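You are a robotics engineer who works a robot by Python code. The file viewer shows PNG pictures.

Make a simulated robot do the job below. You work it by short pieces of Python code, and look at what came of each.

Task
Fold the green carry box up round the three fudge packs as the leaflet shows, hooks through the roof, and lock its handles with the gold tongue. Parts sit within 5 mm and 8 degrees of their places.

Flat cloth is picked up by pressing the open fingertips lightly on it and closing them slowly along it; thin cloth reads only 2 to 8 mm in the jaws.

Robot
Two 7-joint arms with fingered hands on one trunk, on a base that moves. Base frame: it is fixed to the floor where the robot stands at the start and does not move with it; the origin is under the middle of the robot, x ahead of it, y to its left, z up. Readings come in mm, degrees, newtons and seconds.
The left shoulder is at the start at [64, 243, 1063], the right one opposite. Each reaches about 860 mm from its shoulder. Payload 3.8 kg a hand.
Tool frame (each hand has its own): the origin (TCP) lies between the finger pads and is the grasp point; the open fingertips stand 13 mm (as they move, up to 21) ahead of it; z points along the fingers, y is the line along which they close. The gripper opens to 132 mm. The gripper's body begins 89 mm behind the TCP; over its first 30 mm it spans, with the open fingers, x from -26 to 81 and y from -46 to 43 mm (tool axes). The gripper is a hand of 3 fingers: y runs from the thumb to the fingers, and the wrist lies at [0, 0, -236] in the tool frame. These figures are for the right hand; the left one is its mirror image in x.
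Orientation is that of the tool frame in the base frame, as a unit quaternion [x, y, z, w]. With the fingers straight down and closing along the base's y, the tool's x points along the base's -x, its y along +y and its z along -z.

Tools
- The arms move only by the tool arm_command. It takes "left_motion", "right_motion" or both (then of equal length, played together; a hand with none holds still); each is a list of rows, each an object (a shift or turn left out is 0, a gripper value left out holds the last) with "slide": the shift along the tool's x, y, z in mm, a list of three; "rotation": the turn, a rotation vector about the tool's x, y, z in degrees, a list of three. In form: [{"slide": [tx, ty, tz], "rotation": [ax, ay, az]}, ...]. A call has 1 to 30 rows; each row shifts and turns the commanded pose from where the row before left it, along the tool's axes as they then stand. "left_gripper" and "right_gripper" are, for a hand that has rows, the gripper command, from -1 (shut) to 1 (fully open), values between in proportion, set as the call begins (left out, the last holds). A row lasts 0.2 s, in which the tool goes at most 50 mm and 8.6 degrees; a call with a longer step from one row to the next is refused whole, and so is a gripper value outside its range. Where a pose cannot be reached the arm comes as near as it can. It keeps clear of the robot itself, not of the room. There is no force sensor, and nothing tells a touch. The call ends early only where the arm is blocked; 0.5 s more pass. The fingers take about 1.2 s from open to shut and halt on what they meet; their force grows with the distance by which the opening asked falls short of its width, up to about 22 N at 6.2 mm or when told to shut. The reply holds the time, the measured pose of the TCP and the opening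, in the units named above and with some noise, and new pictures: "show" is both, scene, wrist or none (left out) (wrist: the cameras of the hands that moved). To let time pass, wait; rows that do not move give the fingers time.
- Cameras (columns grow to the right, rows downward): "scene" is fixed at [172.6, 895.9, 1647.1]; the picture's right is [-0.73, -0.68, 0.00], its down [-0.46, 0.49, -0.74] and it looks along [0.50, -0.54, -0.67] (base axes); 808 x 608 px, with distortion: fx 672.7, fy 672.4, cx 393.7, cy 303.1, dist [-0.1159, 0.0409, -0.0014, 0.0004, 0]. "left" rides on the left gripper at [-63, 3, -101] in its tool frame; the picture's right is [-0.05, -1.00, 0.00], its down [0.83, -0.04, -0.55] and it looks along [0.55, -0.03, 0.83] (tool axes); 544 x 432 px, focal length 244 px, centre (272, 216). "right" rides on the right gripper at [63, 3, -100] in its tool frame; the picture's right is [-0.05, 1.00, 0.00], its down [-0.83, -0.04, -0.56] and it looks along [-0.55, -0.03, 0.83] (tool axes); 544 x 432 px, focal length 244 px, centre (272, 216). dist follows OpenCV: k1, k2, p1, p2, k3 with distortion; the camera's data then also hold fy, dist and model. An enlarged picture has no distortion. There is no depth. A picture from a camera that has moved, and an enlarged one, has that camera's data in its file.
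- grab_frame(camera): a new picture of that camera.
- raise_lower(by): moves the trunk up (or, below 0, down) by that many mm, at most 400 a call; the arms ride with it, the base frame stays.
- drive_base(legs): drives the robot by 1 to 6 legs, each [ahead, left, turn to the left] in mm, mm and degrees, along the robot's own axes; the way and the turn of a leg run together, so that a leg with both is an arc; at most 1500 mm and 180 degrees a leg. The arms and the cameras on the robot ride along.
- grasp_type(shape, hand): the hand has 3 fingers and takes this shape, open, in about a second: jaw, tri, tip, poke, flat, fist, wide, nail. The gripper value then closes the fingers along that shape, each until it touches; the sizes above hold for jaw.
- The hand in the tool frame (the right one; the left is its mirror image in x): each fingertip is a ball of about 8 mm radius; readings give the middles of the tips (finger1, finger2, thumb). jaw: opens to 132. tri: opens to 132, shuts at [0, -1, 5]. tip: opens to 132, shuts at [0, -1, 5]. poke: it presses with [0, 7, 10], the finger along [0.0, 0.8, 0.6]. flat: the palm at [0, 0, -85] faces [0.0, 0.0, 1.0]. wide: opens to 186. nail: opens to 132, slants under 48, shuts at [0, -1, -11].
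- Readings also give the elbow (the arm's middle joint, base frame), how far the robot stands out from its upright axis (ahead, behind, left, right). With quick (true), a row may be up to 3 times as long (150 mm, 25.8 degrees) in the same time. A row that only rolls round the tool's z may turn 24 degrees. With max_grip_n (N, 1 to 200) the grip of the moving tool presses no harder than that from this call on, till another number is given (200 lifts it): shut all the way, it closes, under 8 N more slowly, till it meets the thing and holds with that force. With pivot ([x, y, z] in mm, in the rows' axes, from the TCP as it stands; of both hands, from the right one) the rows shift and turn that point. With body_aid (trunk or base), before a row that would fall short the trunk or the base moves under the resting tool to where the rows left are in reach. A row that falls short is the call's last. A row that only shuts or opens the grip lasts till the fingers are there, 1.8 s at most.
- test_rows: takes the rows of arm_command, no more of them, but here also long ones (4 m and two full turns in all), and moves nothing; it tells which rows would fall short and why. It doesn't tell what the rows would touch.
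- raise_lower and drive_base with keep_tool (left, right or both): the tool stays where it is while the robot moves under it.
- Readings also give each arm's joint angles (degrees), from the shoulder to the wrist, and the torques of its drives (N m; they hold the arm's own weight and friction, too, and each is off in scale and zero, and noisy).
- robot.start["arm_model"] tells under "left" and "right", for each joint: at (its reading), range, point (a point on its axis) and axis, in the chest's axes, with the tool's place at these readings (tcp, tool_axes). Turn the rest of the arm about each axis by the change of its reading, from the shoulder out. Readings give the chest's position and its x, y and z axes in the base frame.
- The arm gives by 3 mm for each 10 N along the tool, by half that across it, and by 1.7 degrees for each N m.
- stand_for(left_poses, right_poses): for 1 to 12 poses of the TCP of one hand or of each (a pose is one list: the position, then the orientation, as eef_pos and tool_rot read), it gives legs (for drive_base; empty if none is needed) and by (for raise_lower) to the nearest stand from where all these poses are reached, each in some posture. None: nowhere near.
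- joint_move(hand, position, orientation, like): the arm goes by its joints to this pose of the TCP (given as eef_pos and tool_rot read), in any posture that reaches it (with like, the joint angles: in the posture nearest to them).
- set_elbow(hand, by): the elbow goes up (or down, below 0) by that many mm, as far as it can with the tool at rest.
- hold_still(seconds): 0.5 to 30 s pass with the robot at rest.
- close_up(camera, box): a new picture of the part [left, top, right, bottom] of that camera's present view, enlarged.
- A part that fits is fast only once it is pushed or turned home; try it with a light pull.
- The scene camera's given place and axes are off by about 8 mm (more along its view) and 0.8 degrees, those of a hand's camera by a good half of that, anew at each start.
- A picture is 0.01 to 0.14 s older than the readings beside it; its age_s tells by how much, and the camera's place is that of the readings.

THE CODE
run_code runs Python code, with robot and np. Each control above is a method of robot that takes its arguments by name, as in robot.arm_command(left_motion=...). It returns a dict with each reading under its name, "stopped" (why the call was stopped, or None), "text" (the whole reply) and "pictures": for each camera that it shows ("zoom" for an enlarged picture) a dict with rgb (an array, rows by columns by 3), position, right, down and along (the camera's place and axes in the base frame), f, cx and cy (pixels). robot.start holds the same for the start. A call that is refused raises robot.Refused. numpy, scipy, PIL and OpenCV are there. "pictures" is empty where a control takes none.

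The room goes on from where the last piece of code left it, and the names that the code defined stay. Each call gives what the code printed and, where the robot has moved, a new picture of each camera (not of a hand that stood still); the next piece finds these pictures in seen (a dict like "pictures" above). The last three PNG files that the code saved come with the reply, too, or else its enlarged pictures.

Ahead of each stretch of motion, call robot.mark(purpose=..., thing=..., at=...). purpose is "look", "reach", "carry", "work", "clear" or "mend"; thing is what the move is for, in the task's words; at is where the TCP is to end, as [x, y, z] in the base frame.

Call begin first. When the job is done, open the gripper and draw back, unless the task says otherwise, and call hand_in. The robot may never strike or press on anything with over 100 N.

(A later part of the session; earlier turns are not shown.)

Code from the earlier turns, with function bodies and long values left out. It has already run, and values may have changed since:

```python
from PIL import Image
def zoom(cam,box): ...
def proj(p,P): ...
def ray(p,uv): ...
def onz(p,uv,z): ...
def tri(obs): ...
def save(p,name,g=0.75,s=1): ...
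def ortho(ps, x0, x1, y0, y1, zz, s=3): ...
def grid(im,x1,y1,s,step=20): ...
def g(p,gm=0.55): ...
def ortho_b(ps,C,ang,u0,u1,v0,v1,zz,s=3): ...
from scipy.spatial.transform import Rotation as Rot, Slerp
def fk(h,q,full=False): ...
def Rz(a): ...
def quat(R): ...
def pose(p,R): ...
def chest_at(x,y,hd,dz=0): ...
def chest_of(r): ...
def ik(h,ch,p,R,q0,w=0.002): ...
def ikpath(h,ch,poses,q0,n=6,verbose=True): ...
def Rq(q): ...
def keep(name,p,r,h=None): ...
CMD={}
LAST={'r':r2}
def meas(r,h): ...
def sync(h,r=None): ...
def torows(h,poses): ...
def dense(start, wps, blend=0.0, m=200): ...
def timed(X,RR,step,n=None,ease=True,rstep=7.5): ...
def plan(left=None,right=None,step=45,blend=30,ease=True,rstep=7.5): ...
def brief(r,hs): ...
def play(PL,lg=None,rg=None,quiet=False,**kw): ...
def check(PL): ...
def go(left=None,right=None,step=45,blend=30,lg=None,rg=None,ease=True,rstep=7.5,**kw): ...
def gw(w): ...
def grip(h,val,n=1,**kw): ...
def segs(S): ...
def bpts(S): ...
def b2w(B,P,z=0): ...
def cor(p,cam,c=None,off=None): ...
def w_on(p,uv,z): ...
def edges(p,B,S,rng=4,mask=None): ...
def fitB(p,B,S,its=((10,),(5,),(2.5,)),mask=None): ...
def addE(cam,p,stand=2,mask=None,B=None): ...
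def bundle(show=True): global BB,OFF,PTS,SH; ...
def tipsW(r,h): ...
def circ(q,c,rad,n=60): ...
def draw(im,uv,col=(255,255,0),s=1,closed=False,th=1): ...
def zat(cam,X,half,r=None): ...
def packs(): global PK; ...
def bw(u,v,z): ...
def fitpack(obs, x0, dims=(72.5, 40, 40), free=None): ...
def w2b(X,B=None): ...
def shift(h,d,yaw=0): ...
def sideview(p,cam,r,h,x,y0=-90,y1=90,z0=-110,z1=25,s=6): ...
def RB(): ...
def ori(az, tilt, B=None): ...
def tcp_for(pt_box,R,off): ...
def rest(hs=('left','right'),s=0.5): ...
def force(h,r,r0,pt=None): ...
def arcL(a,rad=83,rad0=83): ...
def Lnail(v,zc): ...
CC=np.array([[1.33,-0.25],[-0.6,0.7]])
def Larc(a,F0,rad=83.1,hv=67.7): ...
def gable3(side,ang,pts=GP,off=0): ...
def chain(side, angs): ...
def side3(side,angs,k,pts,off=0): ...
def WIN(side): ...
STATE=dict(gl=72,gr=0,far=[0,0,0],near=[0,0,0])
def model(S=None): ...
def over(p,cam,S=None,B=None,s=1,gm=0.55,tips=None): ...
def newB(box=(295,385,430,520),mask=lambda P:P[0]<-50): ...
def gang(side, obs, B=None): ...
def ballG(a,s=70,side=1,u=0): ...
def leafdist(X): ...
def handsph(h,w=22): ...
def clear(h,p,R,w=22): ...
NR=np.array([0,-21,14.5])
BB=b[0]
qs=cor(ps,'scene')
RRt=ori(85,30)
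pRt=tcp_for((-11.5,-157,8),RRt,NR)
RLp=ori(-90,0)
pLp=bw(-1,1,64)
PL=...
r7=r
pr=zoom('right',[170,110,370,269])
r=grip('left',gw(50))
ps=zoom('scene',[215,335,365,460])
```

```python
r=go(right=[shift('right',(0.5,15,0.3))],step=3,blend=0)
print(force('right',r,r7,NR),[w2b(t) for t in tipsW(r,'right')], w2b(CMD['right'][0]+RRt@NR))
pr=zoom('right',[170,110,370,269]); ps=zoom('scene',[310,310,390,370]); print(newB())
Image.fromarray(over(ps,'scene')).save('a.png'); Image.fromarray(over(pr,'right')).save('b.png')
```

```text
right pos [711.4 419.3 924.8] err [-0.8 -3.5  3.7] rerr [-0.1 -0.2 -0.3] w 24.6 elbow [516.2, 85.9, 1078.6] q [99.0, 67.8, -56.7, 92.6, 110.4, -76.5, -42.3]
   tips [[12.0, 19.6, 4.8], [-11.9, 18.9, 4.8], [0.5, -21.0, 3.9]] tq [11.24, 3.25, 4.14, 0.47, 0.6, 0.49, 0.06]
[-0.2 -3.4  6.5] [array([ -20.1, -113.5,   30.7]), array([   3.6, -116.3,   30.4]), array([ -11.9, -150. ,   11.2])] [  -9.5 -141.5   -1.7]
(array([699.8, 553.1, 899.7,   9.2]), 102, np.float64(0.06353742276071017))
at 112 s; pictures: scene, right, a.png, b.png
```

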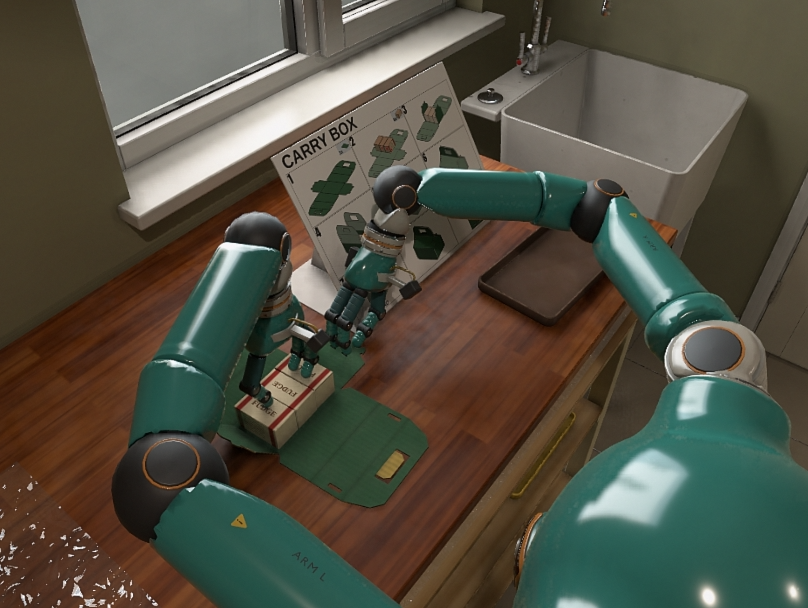

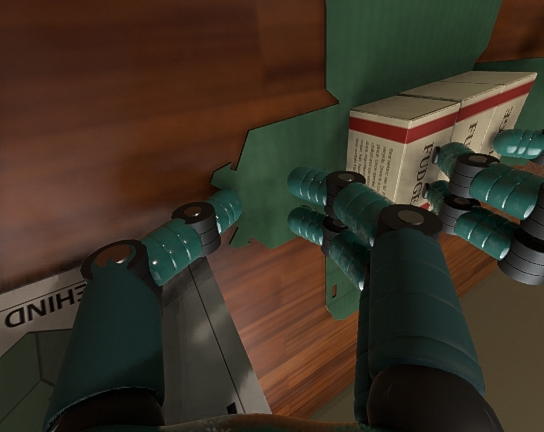

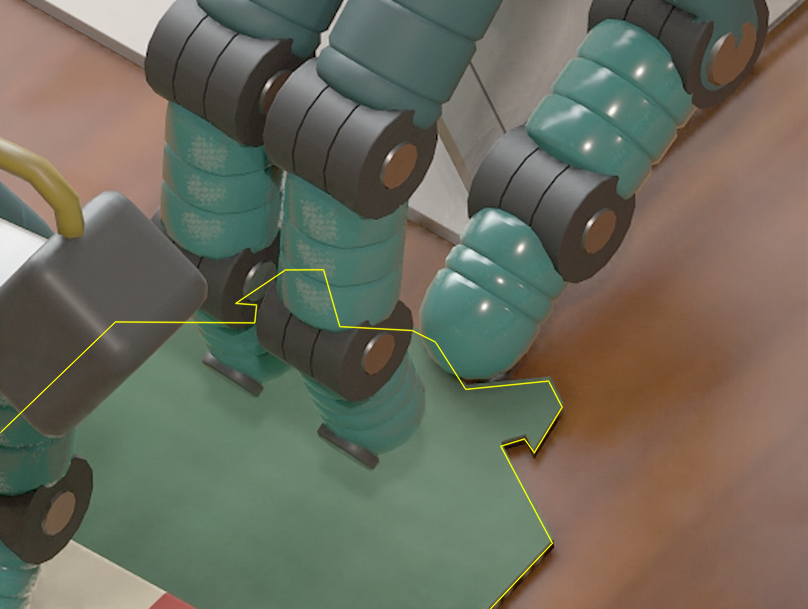

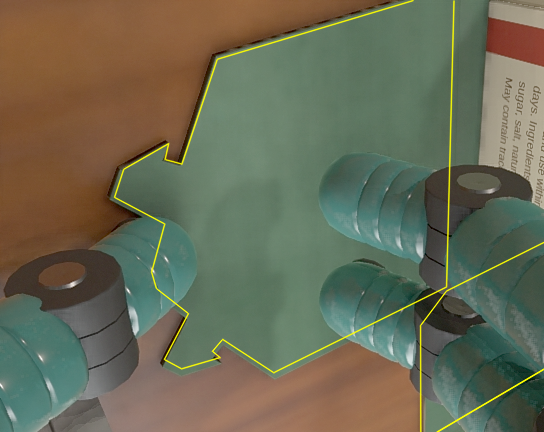

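```python
r=go(right=[shift('right',(0.5,5.0,0.5))],step=2,blend=0)
print(force('right',r,r7,NR),[w2b(t) for t in tipsW(r,'right')], w2b(CMD['right'][0]+RRt@NR))
ps=zoom('scene',[320,318,380,363]); Image.fromarray(over(ps,'scene')).save('a.png')
```

```text
right pos [711.  420.7 925.4] err [-0.9 -7.1  3.8] rerr [-0.7 -0.2 -0.4] w 23.6 elbow [518.1, 90.6, 1081.1] q [99.5, 67.3, -56.9, 92.5, 110.0, -77.0, -41.5]
   tips [[12.0, 19.6, 4.8], [-11.9, 18.9, 4.8], [-0.1, -22.7, 4.9]] tq [12.16, 0.12, 4.52, 1.47, 1.04, 1.62, 0.02]
[-2.1 -9.3  7.9] [array([ -20.2, -112. ,   31.1]), array([   3.5, -114.8,   30.8]), array([ -11.6, -149.8,   10.3])] [  -9.  -136.5   -1.2]
at 113 s; pictures: scene, a.png
```

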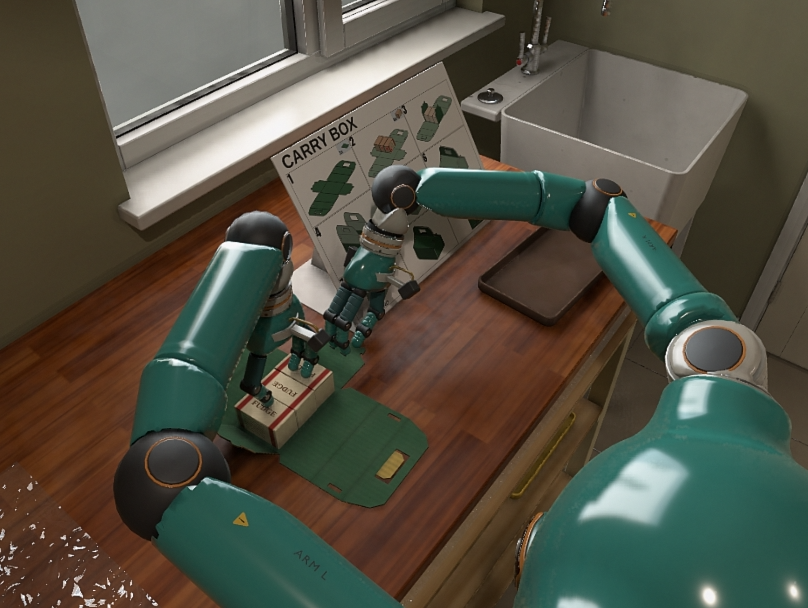

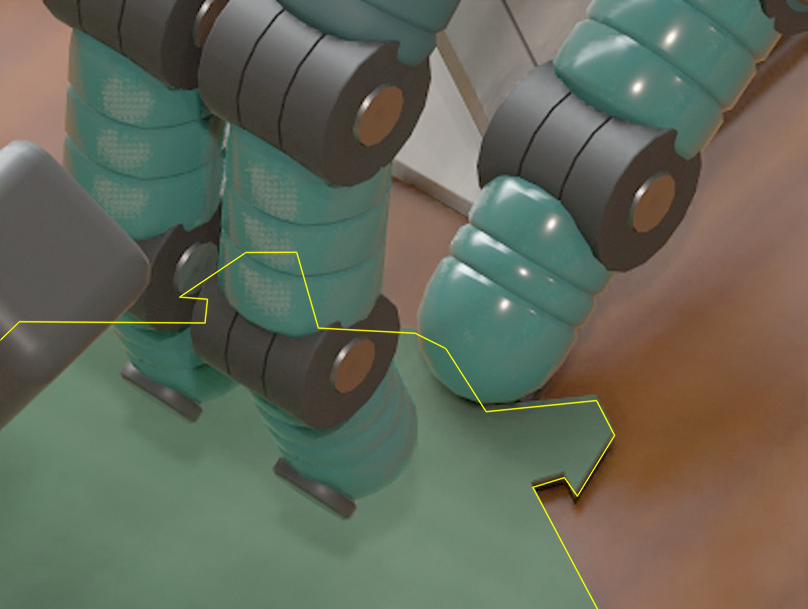

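```python
def Rarc(a,F0,rad=81,hv=65.9,hz=-1.0,u=-10.5):
    a=np.radians(a); e=np.array([np.cos(a),np.sin(a)]); n=np.array([hv,hz])+rad*e-CC@(F0*e); return (tcp_for((u,-n[0],n[1]),RRt,NR),RRt)
ps_=[(tcp_for((-9.5,-137,1),RRt,NR),RRt),Rarc(0,7,u=-10)]+[Rarc(a,f) for a,f in ((1.5,7),(3.5,7),(6,7),(9,7),(13,7),(18,6.5),(23,6.5),(28,6),(33,6),(37.5,5.5),(40,5.5))]
r=play({'right':ps_})
print(force('right',r,r7,NR),[w2b(t) for t in tipsW(r,'right')]); print(newB())
pr=zoom('right',[140,80,400,286])
```

```text
right pos [708.3 438.  974.8] err [-0.  -2.6  0.9] rerr [ 0.   0.1 -0.2] w 21.9 elbow [524.8, 102.5, 1099.0] q [104.4, 65.7, -54.7, 90.8, 111.8, -81.4, -38.2]
   tips [[12.0, 19.6, 4.8], [-11.9, 18.9, 4.8], [0.2, -20.2, 3.8]] tq [14.08, 4.2, 6.48, -0.84, 0.34, 0.54, 0.05]
[-1.  -0.5  0.4] [array([-20.2, -94.6,  80.8]), array([  3.6, -97.3,  80.4]), array([ -11.6, -130.4,   61.7])]
(array([699.7, 554.7, 899.7,   8.9]), 102, np.float64(0.06804389067222338))
at 117 s; pictures: scene, right, 246_zoom.png, 247_zoom.png
```

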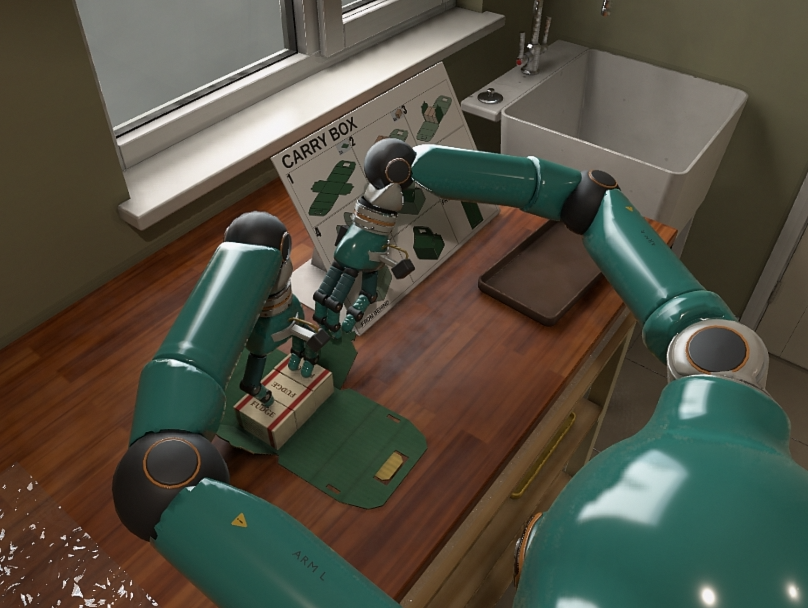

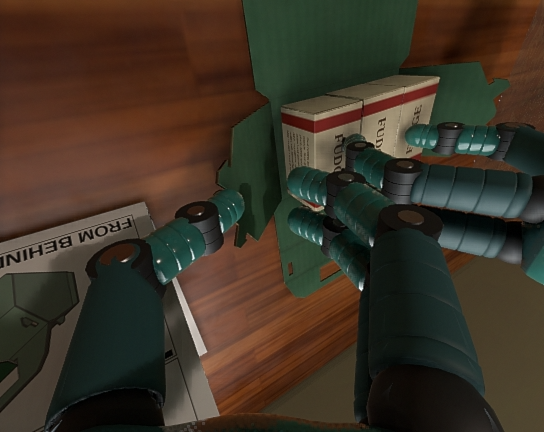

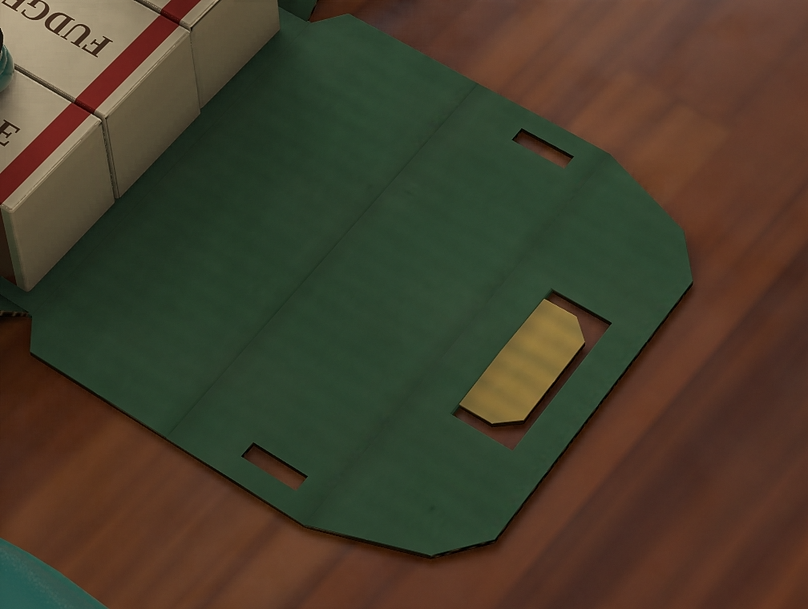

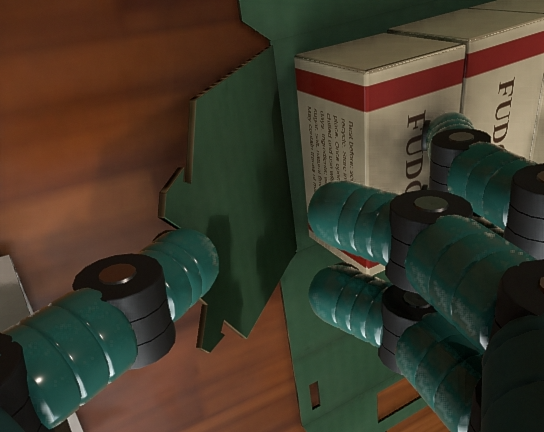

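```python
BB=np.array([699.7,554.7,899.7,8.95])
RRt=CMD['right'][1]
pl0=CMD['left'][0]
wl=[(pl0+[0,0,40],RLp),(bw(-25,50,125),ori(-90,15)),(bw(-70,125,120),ori(-90,40)),(bw(-95,150,75),ori(-90,52))]
angs=[(40,5.5),(40.5,5.5),(42,5.5),(45,5.5),(49,5.5),(54,5.5),(59,5.5),(64,5.5),(69,5.5),(74,5.5),(79,5.5),(84,5.5),(88,5.5),(91,5.5),(93,5.5)]
PL={'left':timed(*dense(CMD['left'],wl,15),25,len(angs)),'right':[Rarc(a,f) for a,f in angs]}
t=check(PL)
print([np.round(w2b(p)).tolist() for p,R in PL['left']])
```

```text
15 rows: every row is in reach
left fingertips at the last pose, as now bent (base frame): [[574.0, 662.0, 998.0], [598.0, 665.0, 999.0], [579.0, 705.0, 946.0]]
right fingertips at the last pose, as now bent (base frame): [[685.0, 518.0, 1004.0], [709.0, 520.0, 1004.0], [699.0, 485.0, 985.0]]
[[-1.0, 1.0, 59.0], [-1.0, 1.0, 77.0], [-4.0, 7.0, 94.0], [-11.0, 20.0, 104.0], [-17.0, 34.0, 114.0], [-24.0, 48.0, 123.0], [-33.0, 64.0, 124.0], [-43.0, 79.0, 123.0], [-52.0, 95.0, 122.0], [-61.0, 111.0, 121.0], [-71.0, 125.0, 117.0], [-79.0, 134.0, 104.0], [-87.0, 142.0, 89.0], [-93.0, 148.0, 79.0], [-95.0, 150.0, 75.0]]
at 117 s; pictures: scene
```

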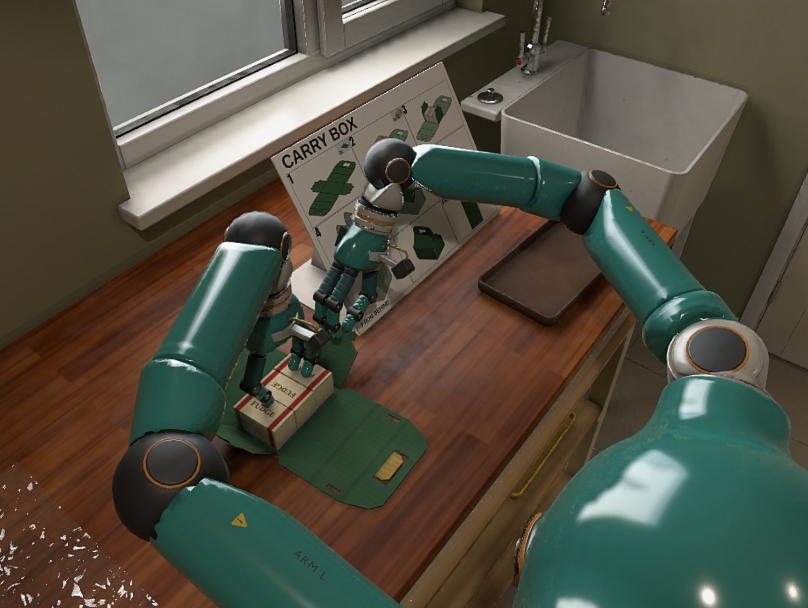

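```python
wl=[(pl0+[0,0,40],RLp),(bw(-25,50,125),ori(-90,15)),(bw(-75,130,115),ori(-90,40)),(bw(-105,165,55),ori(-90,55))]
PL={'left':timed(*dense(CMD['left'],wl,15),25,len(angs)),'right':[Rarc(a,f) for a,f in angs]}
r=play(PL)
print(force('right',r,r7,NR),[w2b(t) for t in tipsW(r,'right')]); b=newB(); print(b)
pr=zoom('right',[140,80,400,286]); ps=zoom('scene',[200,300,400,470])
Image.fromarray(over(ps,'scene',dict(STATE,gr=93))).save('a.png'); Image.fromarray(over(pr,'right',dict(STATE,gr=93))).save('b.png')
```

```text
left pos [569.1 701.6 955.8] err [-1.2  0.2  1.1] rerr [-0.1 -0.   0.2] w 50.2 elbow [289.1, 1053.9, 1131.2] q [85.3, 100.3, -59.7, 120.4, 147.8, -46.6, -66.6]
   tips [[-12.4, 32.8, 4.8], [11.7, 32.4, 5.2], [0.1, -34.5, 4.2]] tq [8.2, 6.83, 6.54, -0.54, 0.49, 0.31, -0.02]
right pos [698.8 499.5 998. ] err [ 0.4 -1.8 -0.6] rerr [ 0.   0.  -0.3] w 21.5 elbow [546.4, 147.4, 1113.2] q [110.5, 58.3, -56.5, 89.3, 110.0, -81.3, -30.7]
   tips [[12.0, 19.6, 4.8], [-11.9, 18.9, 4.8], [0.2, -21.3, 4.0]] tq [14.92, 3.41, 5.98, -0.26, 0.4, 0.63, -0.01]
[-0.7 -1.7  1. ] [array([-19.7, -34. , 104. ]), array([  4. , -36.7, 103.6]), array([-11.1, -70.7,  84.2])]
(array([698.8, 561.2, 899.7,   8.3]), 102, np.float64(0.06184714520358625))
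at 121 s; pictures: scene, right, left, a.png, b.png
```

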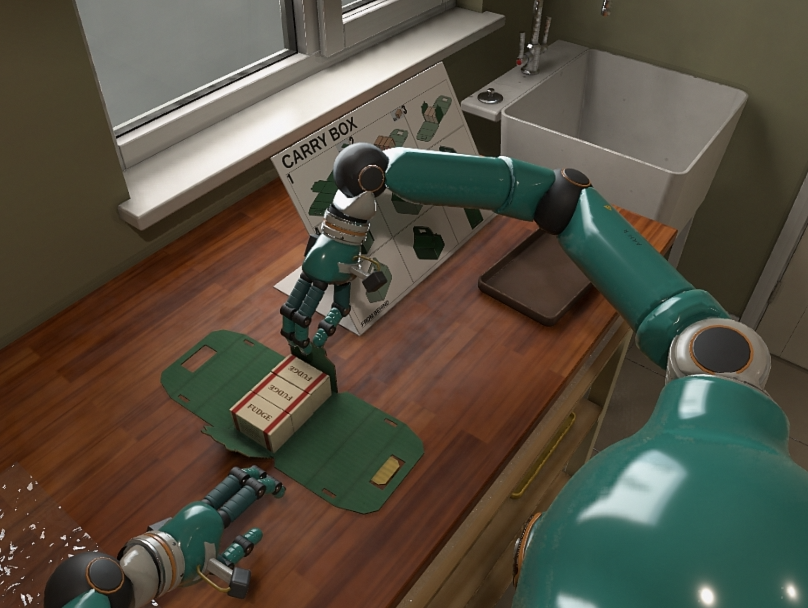

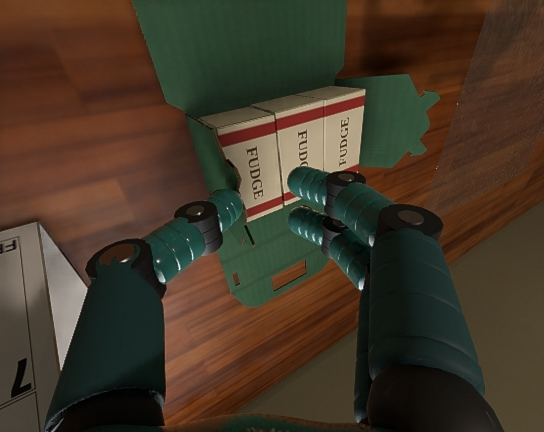

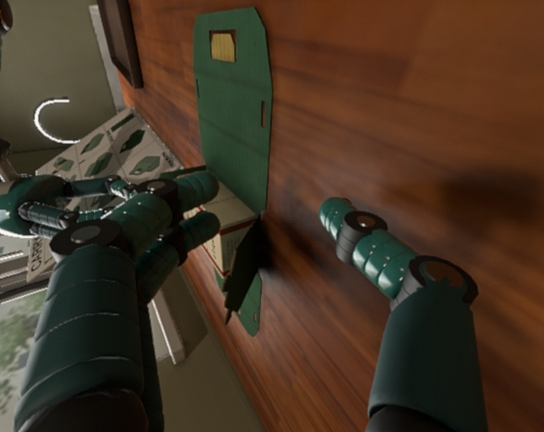

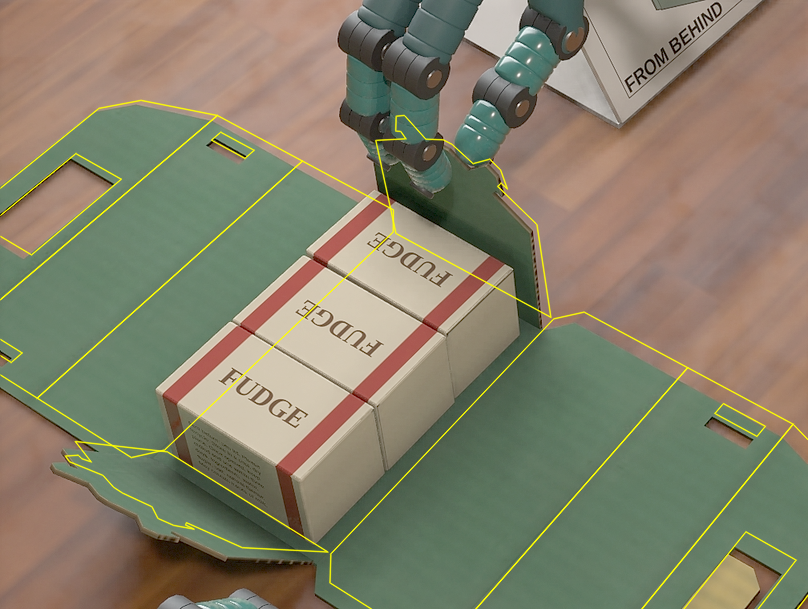

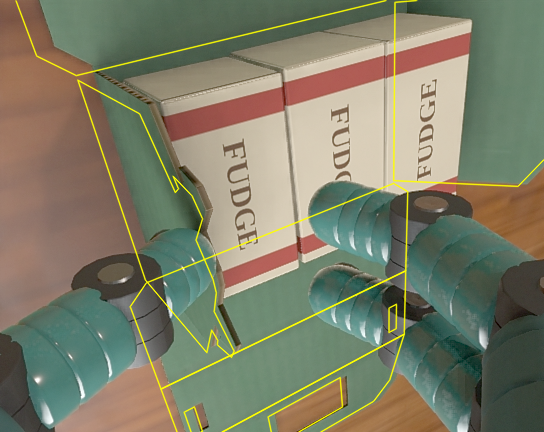

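```python
BB=b[0]
qr=cor(pr,'right'); qs=cor(ps,'scene')
print(gang(-1,[(qs,(-41.4,59.3),(531,233)),(qr,(-41.4,59.3),(157,103)),(qr,(21.5,86),(238,346))]))
r=go(right=[shift('right',(0,11,-2))],step=3,blend=0)
print(force('right',r,r7,NR),[w2b(t) for t in tipsW(r,'right')]); b=newB(); print(b); BB=b[0]
pr=zoom('right',[140,80,400,286]); ps=zoom('scene',[200,300,400,470])
Image.fromarray(over(ps,'scene',dict(STATE,gr=96))).save('a.png'); Image.fromarray(over(pr,'right',dict(STATE,gr=96))).save('b.png')
```

```text
(np.float64(90.4), array([-0. , -0.6, -1. ,  1.4,  1.3, -0.2]))
right pos [695.9 512.1 997.2] err [-0.9 -0.1  0.6] rerr [ 0.   0.1 -0.2] w 23.3 elbow [551.5, 151.7, 1111.1] q [110.9, 56.8, -56.8, 89.1, 109.3, -80.9, -29.6]
   tips [[12.0, 19.6, 4.8], [-11.9, 18.9, 4.8], [-0.7, -20.4, 3.4]] tq [15.63, 4.17, 6.12, -0.9, 0.29, 0.64, 0.1]
[-1.2 -0.7 -0.2] [array([-20.4, -28. , 103.2]), array([  3.4, -30.4, 102.8]), array([-10.5, -64.2,  84.3])]
(array([698.8, 561.2, 899.7,   8.3]), 102, np.float64(0.05375050346248145))
at 123 s; pictures: scene, right, a.png, b.png
```

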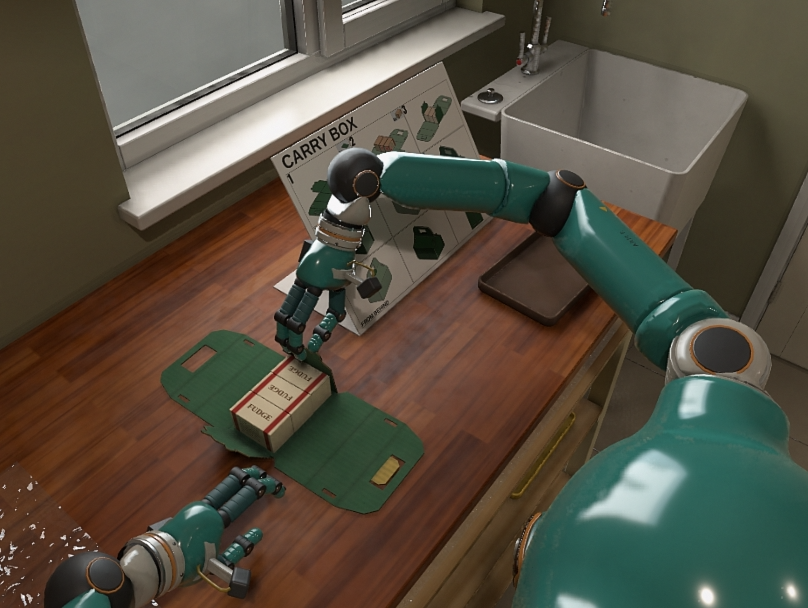

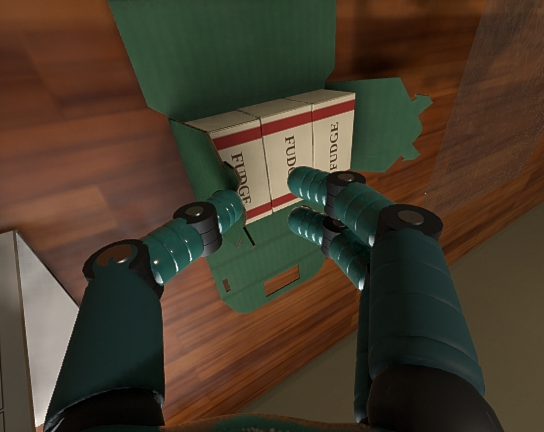

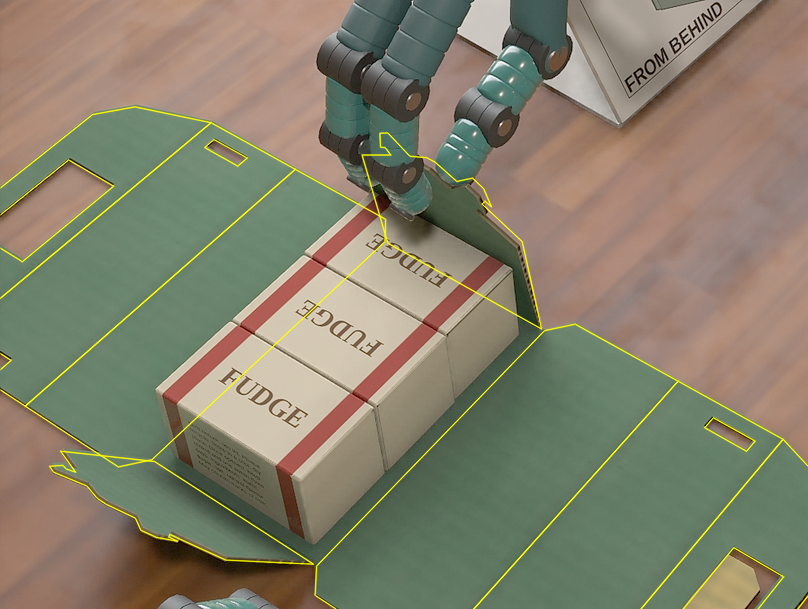

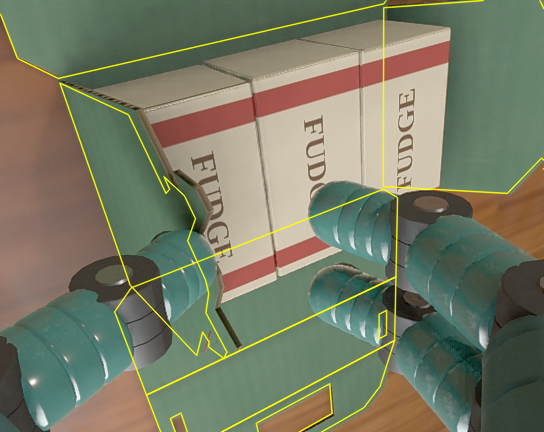

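```python
robot.mark(purpose='reach',thing='both gables of the carry box',at=list(bw(0,30,62)))
RRt=CMD['right'][1]
n0=w2b(CMD['right'][0]+RRt@NR); print(n0)
def rn(a,s): a=np.radians(a); return (-9,-(66.5+s*np.cos(a)),-0.5+s*np.sin(a))
RV=ori(90,0)
wr=[(tcp_for(rn(a,s),RRt,NR),RRt) for a,s in ((90,74),(78,74),(66,75),(56,79),(53,90),(60,104))]+[(bw(-5,-40,120),ori(88,12)),(bw(0,25,118),RV)]
r=go(right=wr,step=18,blend=7)
r=robot.grasp_type(shape='wide',hand='right'); LAST['r']=r; brief(r,['right'])
r=rest(['right']); r8=r
ps=zoom('scene',[190,240,420,470]); pl=zoom('left',[0,100,330,362]); pr=zoom('right',[0,0,544,432])
```

```text
[ -9.8 -59.1  73.9]
right pos [ 694.5  583.4 1015.7] err [-0.7 -2.6 -2. ] rerr [-0.1 -0.1 -0.1] w 22.8 elbow [559.7, 327.0, 1179.1] q [130.8, 29.3, -70.1, 61.4, 100.4, -103.5, -30.5]
   tips [[12.0, 19.6, 4.8], [-11.9, 18.9, 4.8], [-0.7, -20.4, 3.4]] tq [16.12, 4.69, 5.41, -0.91, 0.16, 0.05, 0.02]
right pos [ 694.4  583.3 1016. ] err [-0.8 -2.7 -1.7] rerr [-0.1 -0.1 -0.1] w 151.3 elbow [559.7, 327.0, 1179.1] q [130.8, 29.3, -70.0, 61.5, 100.4, -103.5, -30.4]
   tips [[12.1, 98.6, -8.9], [-12.5, 99.1, -10.6], [0.3, -97.4, -9.9]] tq [16.66, 4.97, 5.02, -1.2, 0.09, 0.14, 0.03]
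right pos [ 694.5  583.3 1016. ] err [-0.7 -2.7 -1.7] rerr [ 0.  -0.1 -0.1] w 184.7 elbow [559.7, 327.0, 1179.1] q [130.8, 29.3, -70.0, 61.5, 100.4, -103.5, -30.4]
   tips [[12.0, 99.9, -11.9], [-12.8, 101.3, -12.5], [-0.3, -102.4, -16.3]] tq [16.6, 4.75, 5.36, -1.32, 0.12, 0.04, -0.02]
at 128 s; pictures: scene, right, 264_zoom.png, 265_zoom.png, 266_zoom.png
```

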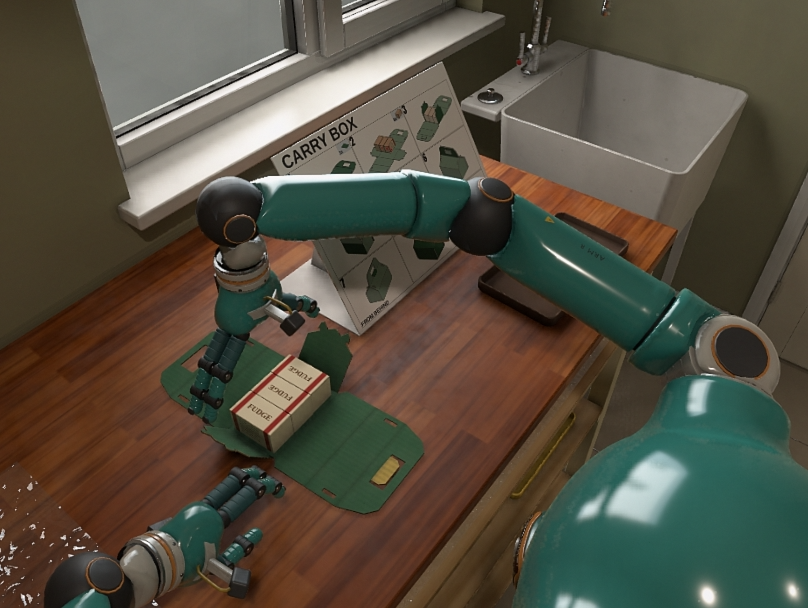

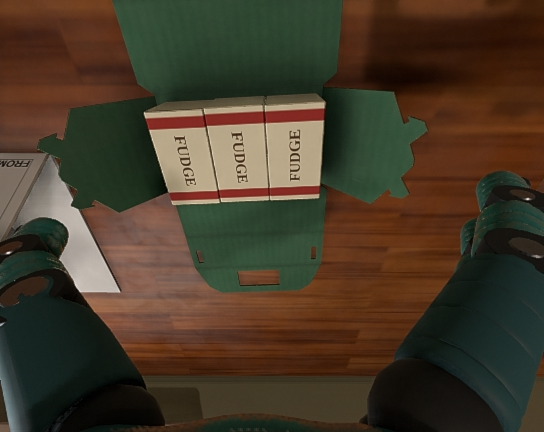

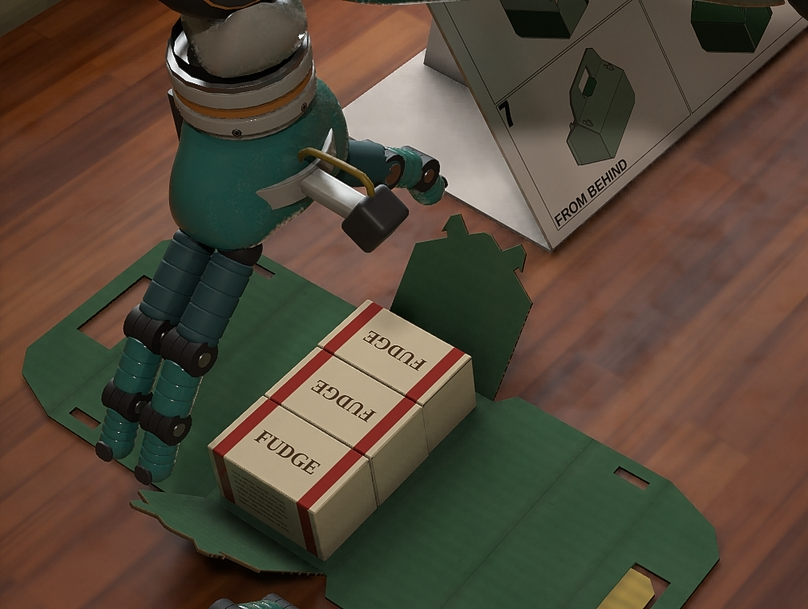

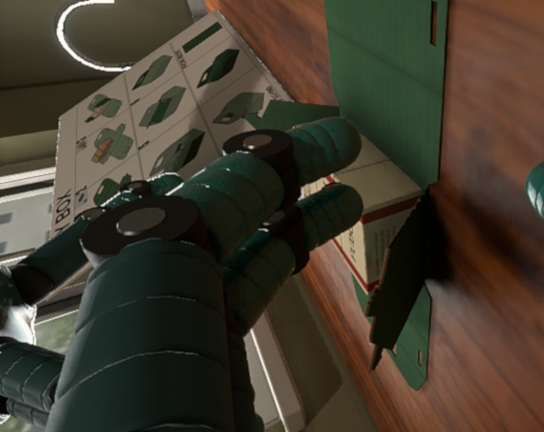

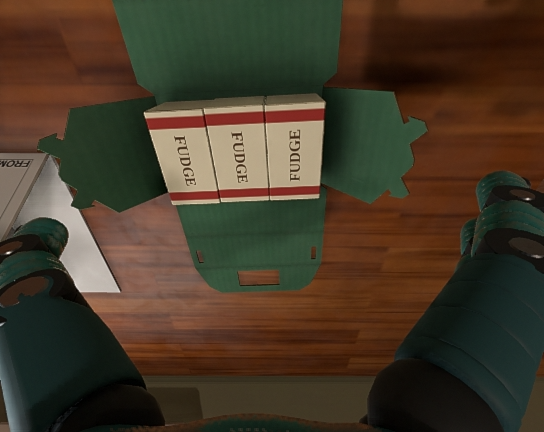

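```python
qs=cor(ps,'scene'); qr=cor(pr,'right')
print(gang(-1,[(qs,(-41.4,59.3),(532,305)),(qs,(41.4,59.3),(416,246)),(qr,(-21.5,86),(38,147))]), gang(1,[(qr,(-21.5,86),(428,128)),(qr,(-41.4,59.3),(393,91))]))
print([w2b(onz(qs,uv,BB[2]+41)) for uv in [(313,513),(207,447),(367,457),(265,397),(420,404),(318,347),(471,357),(370,299)]])
STATE.update(gl=52.5,gr=53.5)
tp,tR=meas(r8,'right')
def onplane(q,uv,p0,n): d=ray(q,uv); return q['position']+d*((p0-q['position'])@n)/(d@n)
def intool(q,uv,x): return tR.T@(onplane(q,uv,tp+tR[:,0]*x,tR[:,0])-tp)
print('finger',intool(qs,(204,359),21),intool(qs,(180,430),21),intool(qr,(528,247),21),intool(qr,(527,196),21))
print('thumb',intool(qs,(393,169),11),intool(qs,(429,180),10),intool(qr,(22,294),11),intool(qr,(16,245),10))
```

```text
(np.float64(47.7), array([ 0.5, -1.2,  0.6, -2. , -0. ,  1.2])) (np.float64(52.6), array([0.3, 2.5, 1. , 0.2]))
[array([-36.3,  63.1,  41. ]), array([36.1, 63.3, 41. ]), array([-35.3,  22. ,  41. ]), array([34.8, 22.5, 41. ]), array([-35.1, -19.7,  41. ]), array([ 35.5, -19. ,  41. ]), array([-36.7, -60. ,  41. ]), array([ 35.8, -61.4,  41. ])]
finger [ 21.   68.9 -56.8] [ 21.   90.  -29.7] [ 21.   66.3 -57.7] [ 21.   86.6 -33.5]
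thumb [ 11.  -68.3 -59.4] [ 10.  -92.9 -32.5] [ 11.  -67.  -58.4] [ 10.  -90.8 -34.7]
at 128 s; pictures: none, as the robot has not moved
```

```python
STATE.update(gl=52.6,gr=48)
def gww(w): return float(np.clip(2*w/186-1,-1,1))
def flatL(tilt,yaw=0,roll=0):
    t=np.radians(tilt); z=np.array([0,-np.sin(t),-np.cos(t)]); y=np.array([1.,0,0]); R=np.stack([np.cross(y,z),y,z],1)
    return RB()@Rz(yaw)@Rot.from_euler('y',roll,degrees=True).as_matrix()@R
RF=flatL(72)
TW=np.array([0,-88.5,-4.5])
wr=[(tcp_for((0,-125,105),ori(90,28),TW),ori(90,28)),(tcp_for((0,-140,78),ori(90,42),TW),ori(90,42)),(tcp_for((0,-139,49),ori(90,45),TW),ori(90,45))]
wl=[(bw(-60,175,52),flatL(62,0,0)@Rz(-40)),(bw(-18,152,28),RF)]
print(np.degrees(Rot.from_matrix(CMD['left'][1].T@wl[0][1]).magnitude()),np.degrees(Rot.from_matrix(wl[0][1].T@RF).magnitude()),np.degrees(Rot.from_matrix(CMD['left'][1].T@RF).magnitude()))
ch=chest_of(r8); ikpath('left',ch,[(bw(-18,152,28),RF),(bw(-18,87,27),RF),(bw(-100,60,30),RF),(bw(70,60,30),RF)],r8['left_joint angles']); ikpath('right',ch,wr,r8['right_joint angles'])
```

```text
129.76914416010382 41.1813433510536 90.97344015024566
left [659.  709.  927.7] q [ 76.  83. -57.  95. 163. -54.  -0.] err 0.0 max 0.0 elbow [ 352. 1035. 1056.]
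left [668.4 644.7 926.7] q [ 81.  77. -60.  99. 158. -45.   6.] err 0.0 max 0.0 elbow [ 382. 1018. 1047.]
left [591.1 606.1 929.7] q [ 78.  84. -61. 119. 157. -31.   9.] err 0.0 max 0.0 elbow [ 351. 1036. 1063.]
left [759.4 630.7 929.7] q [ 91.  62. -63.  74. 156. -55.   6.] err 0.0 max 0.0 elbow [ 449.  960. 1032.]
right [ 705.2  517.  1042.3] q [116.  52. -55.  80. 111. -90. -35.] err 0.0 max 0.0 elbow [ 560.  184. 1135.]
right [ 709.1  490.8 1033.6] q [105.  59. -48.  84. 117. -81. -41.] err 0.0 max 0.0 elbow [ 544.  131. 1096.]
right [ 709.4  488.8 1008.1] q [100.  60. -47.  86. 118. -77. -44.] err 0.0 max 0.0 elbow [ 538.  120. 1076.]
at 128 s; pictures: none, as the robot has not moved
```

```python
RF=flatL(66)
wl=[(bw(-18,152,28),RF)]
PL=plan(left=wl,right=wr,step=20,blend=12); t=check(PL)
if 'every row' in t:
    r=play(PL,lg=-1,rg=gww(160)); r9=r
    print([w2b(t) for t in tipsW(r,'right')],[w2b(t) for t in tipsW(r,'left')])
    ps=zoom('scene',[170,270,420,500]); pr=zoom('right',[0,60,330,322])
    Image.fromarray(over(ps,'scene')).save('a.png'); Image.fromarray(over(pr,'right')).save('b.png')
```

```text
14 rows: every row is in reach
left fingertips at the last pose, as now bent (base frame): [[692.0, 704.0, 937.0], [691.0, 714.0, 915.0], [625.0, 700.0, 926.0]]
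right fingertips at the last pose, as now bent (base frame): [[688.0, 548.0, 1087.0], [712.0, 551.0, 1088.0], [721.0, 405.0, 947.0]]
left pos [659.1 708.6 928.3] err [ 0.1 -0.4  0.6] rerr [ 0.2  0.  -0.3] w 0.1 elbow [355.2, 1034.2, 1056.8] q [76.9, 82.4, -53.4, 96.2, 152.6, -54.6, 9.8]
   tips [[-11.2, 1.4, 4.7], [12.3, 2.9, 3.1], [0.5, -1.2, 2.4]] tq [11.13, 9.64, 7.2, 0.77, 0.64, 0.25, -0.07]
right pos [ 708.9  487.1 1008.3] err [-0.5 -1.7  0.2] rerr [ 0.1 -0.2 -0.3] w 160.9 elbow [534.7, 117.5, 1075.2] q [100.2, 60.7, -47.3, 86.3, 118.4, -76.7, -44.4]
   tips [[12.6, 87.9, -3.7], [-12.7, 87.6, -3.5], [-0.2, -89.8, -4.9]] tq [14.56, 5.07, 5.83, -0.38, 0.51, 0.64, 0.01]
[array([-13.2, -15.3, 173.4]), array([ 12.1, -15.5, 173.1]), array([  -0.7, -141.7,   48.5])] [array([-16.6, 142.7,  36.9]), array([-15. , 153.8,  16.1]), array([-19.1, 149.6,  27.2])]
at 131 s; pictures: scene, right, left, a.png, b.png
```

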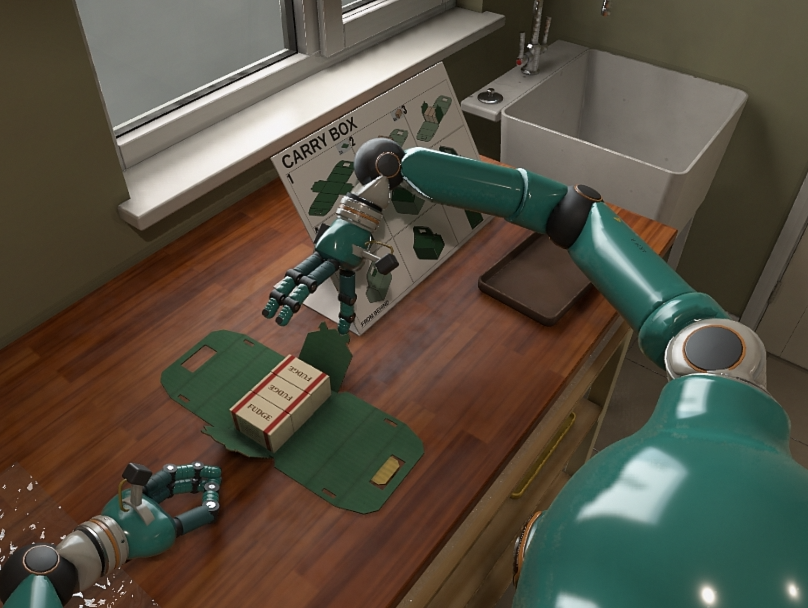

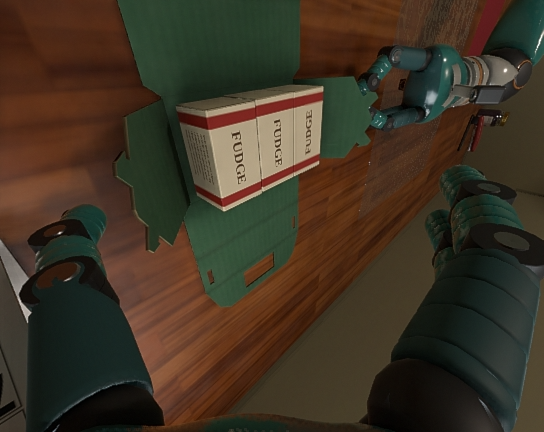

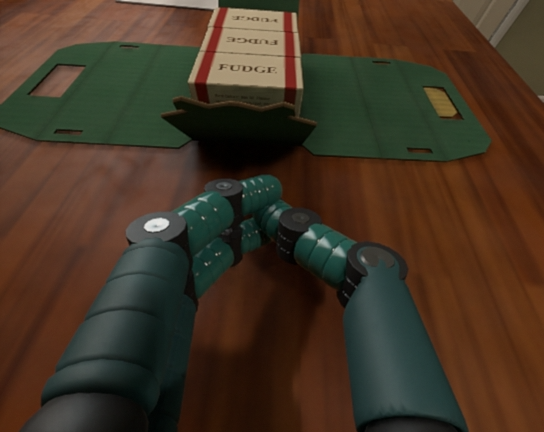

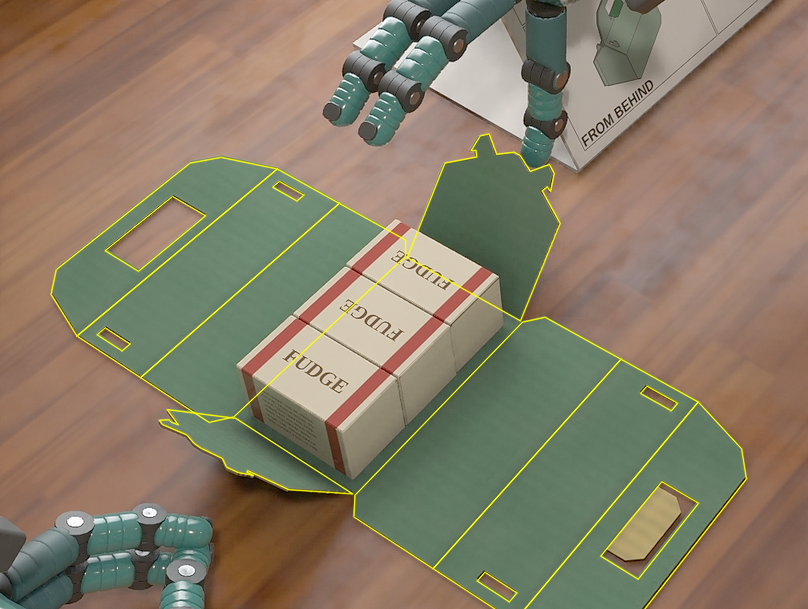

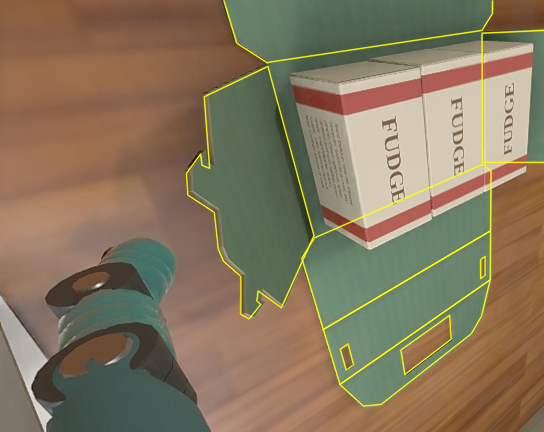

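```python
robot.mark(purpose='work',thing='both gables of the carry box',at=list(bw(0,8,68)))
TW=np.array([-0.2,-89.8,-4.9])
def ballR(a,s): return gable3(-1,a,[(0,s)],8.8)[0]
seq=[((0,-134,47),45,148),((0,-126,46.5),44,138),(ballR(53,72),41,126),(ballR(60,72),37,114),(ballR(67,72),31,104),(ballR(74,72),25,96),(ballR(80,72),19,91),(ballR(84,72),13,90),(ballR(86,72),7.5,90),(ballR(87,72),3,90),(ballR(87,72),0,90)]
PL={'right':[(tcp_for(p,ori(90,t),TW),ori(90,t)) for p,t,v in seq],'left':[(bw(-18,v,28),RF) for p,t,v in seq]}
print([np.round(w2b(p+R@[0,87.7,-3.6])[1:]).tolist() for p,R in PL['right']])
t=check(PL)
if 'every row' in t:
    r=play(PL)
    print([w2b(t) for t in tipsW(r,'right')],[w2b(t) for t in tipsW(r,'left')]); b=newB(); print(b); BB=b[0]
    ps=zoom('scene',[170,290,380,480]); pr=zoom('right',[0,0,544,432])
    S=dict(STATE,gl=88,gr=87)
    Image.fromarray(over(ps,'scene',S)).save('a.png'); Image.fromarray(over(pr,'right',S,s=2)).save('b.png')
```

```text
[[-8.0, 172.0], [3.0, 169.0], [16.0, 167.0], [30.0, 163.0], [48.0, 152.0], [65.0, 140.0], [78.0, 125.0], [88.0, 109.0], [94.0, 92.0], [96.0, 79.0], [96.0, 69.0]]
11 rows: every row is in reach
left fingertips at the last pose, as now bent (base frame): [[671.0, 639.0, 937.0], [671.0, 649.0, 915.0], [667.0, 645.0, 927.0]]
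right fingertips at the last pose, as now bent (base frame): [[672.0, 654.0, 970.0], [696.0, 657.0, 970.0], [710.0, 479.0, 970.0]]
right pos [696.9 568.8 964.8] err [-0.4 -1.  -0.6] rerr [-0.   0.1 -0.1] w 160.9 elbow [564.2, 302.5, 1150.3] q [126.1, 33.0, -72.7, 69.0, 99.6, -98.3, -28.5]
   tips [[12.6, 87.9, -3.7], [-12.7, 87.6, -3.5], [-0.2, -89.8, -4.9]] tq [15.78, 4.35, 4.99, -0.7, 0.2, 0.24, 0.05]
left pos [667.3 648.2 927.6] err [-0.6  0.5 -0.1] rerr [-0.1  0.1 -0. ] w 0.1 elbow [381.2, 1013.0, 1030.2] q [76.6, 74.2, -48.4, 99.0, 141.0, -49.9, 21.6]
   tips [[-11.2, 1.4, 4.7], [12.3, 2.9, 3.1], [0.5, -1.2, 2.4]] tq [11.44, 7.67, 7.32, 0.95, 0.66, 0.3, -0.09]
[array([-13.3,  95.7,  68.8]), array([12. , 95.3, 68.6]), array([ -0.6, -82. ,  70. ])] [array([-17.2,  81.8,  36.2]), array([-15.7,  92.8,  15.4]), array([-19.8,  88.6,  26.5])]
(array([698.8, 561.2, 899.7,   8.3]), 102, np.float64(0.052875297179834746))
at 134 s; pictures: scene, right, left, a.png, b.png
```

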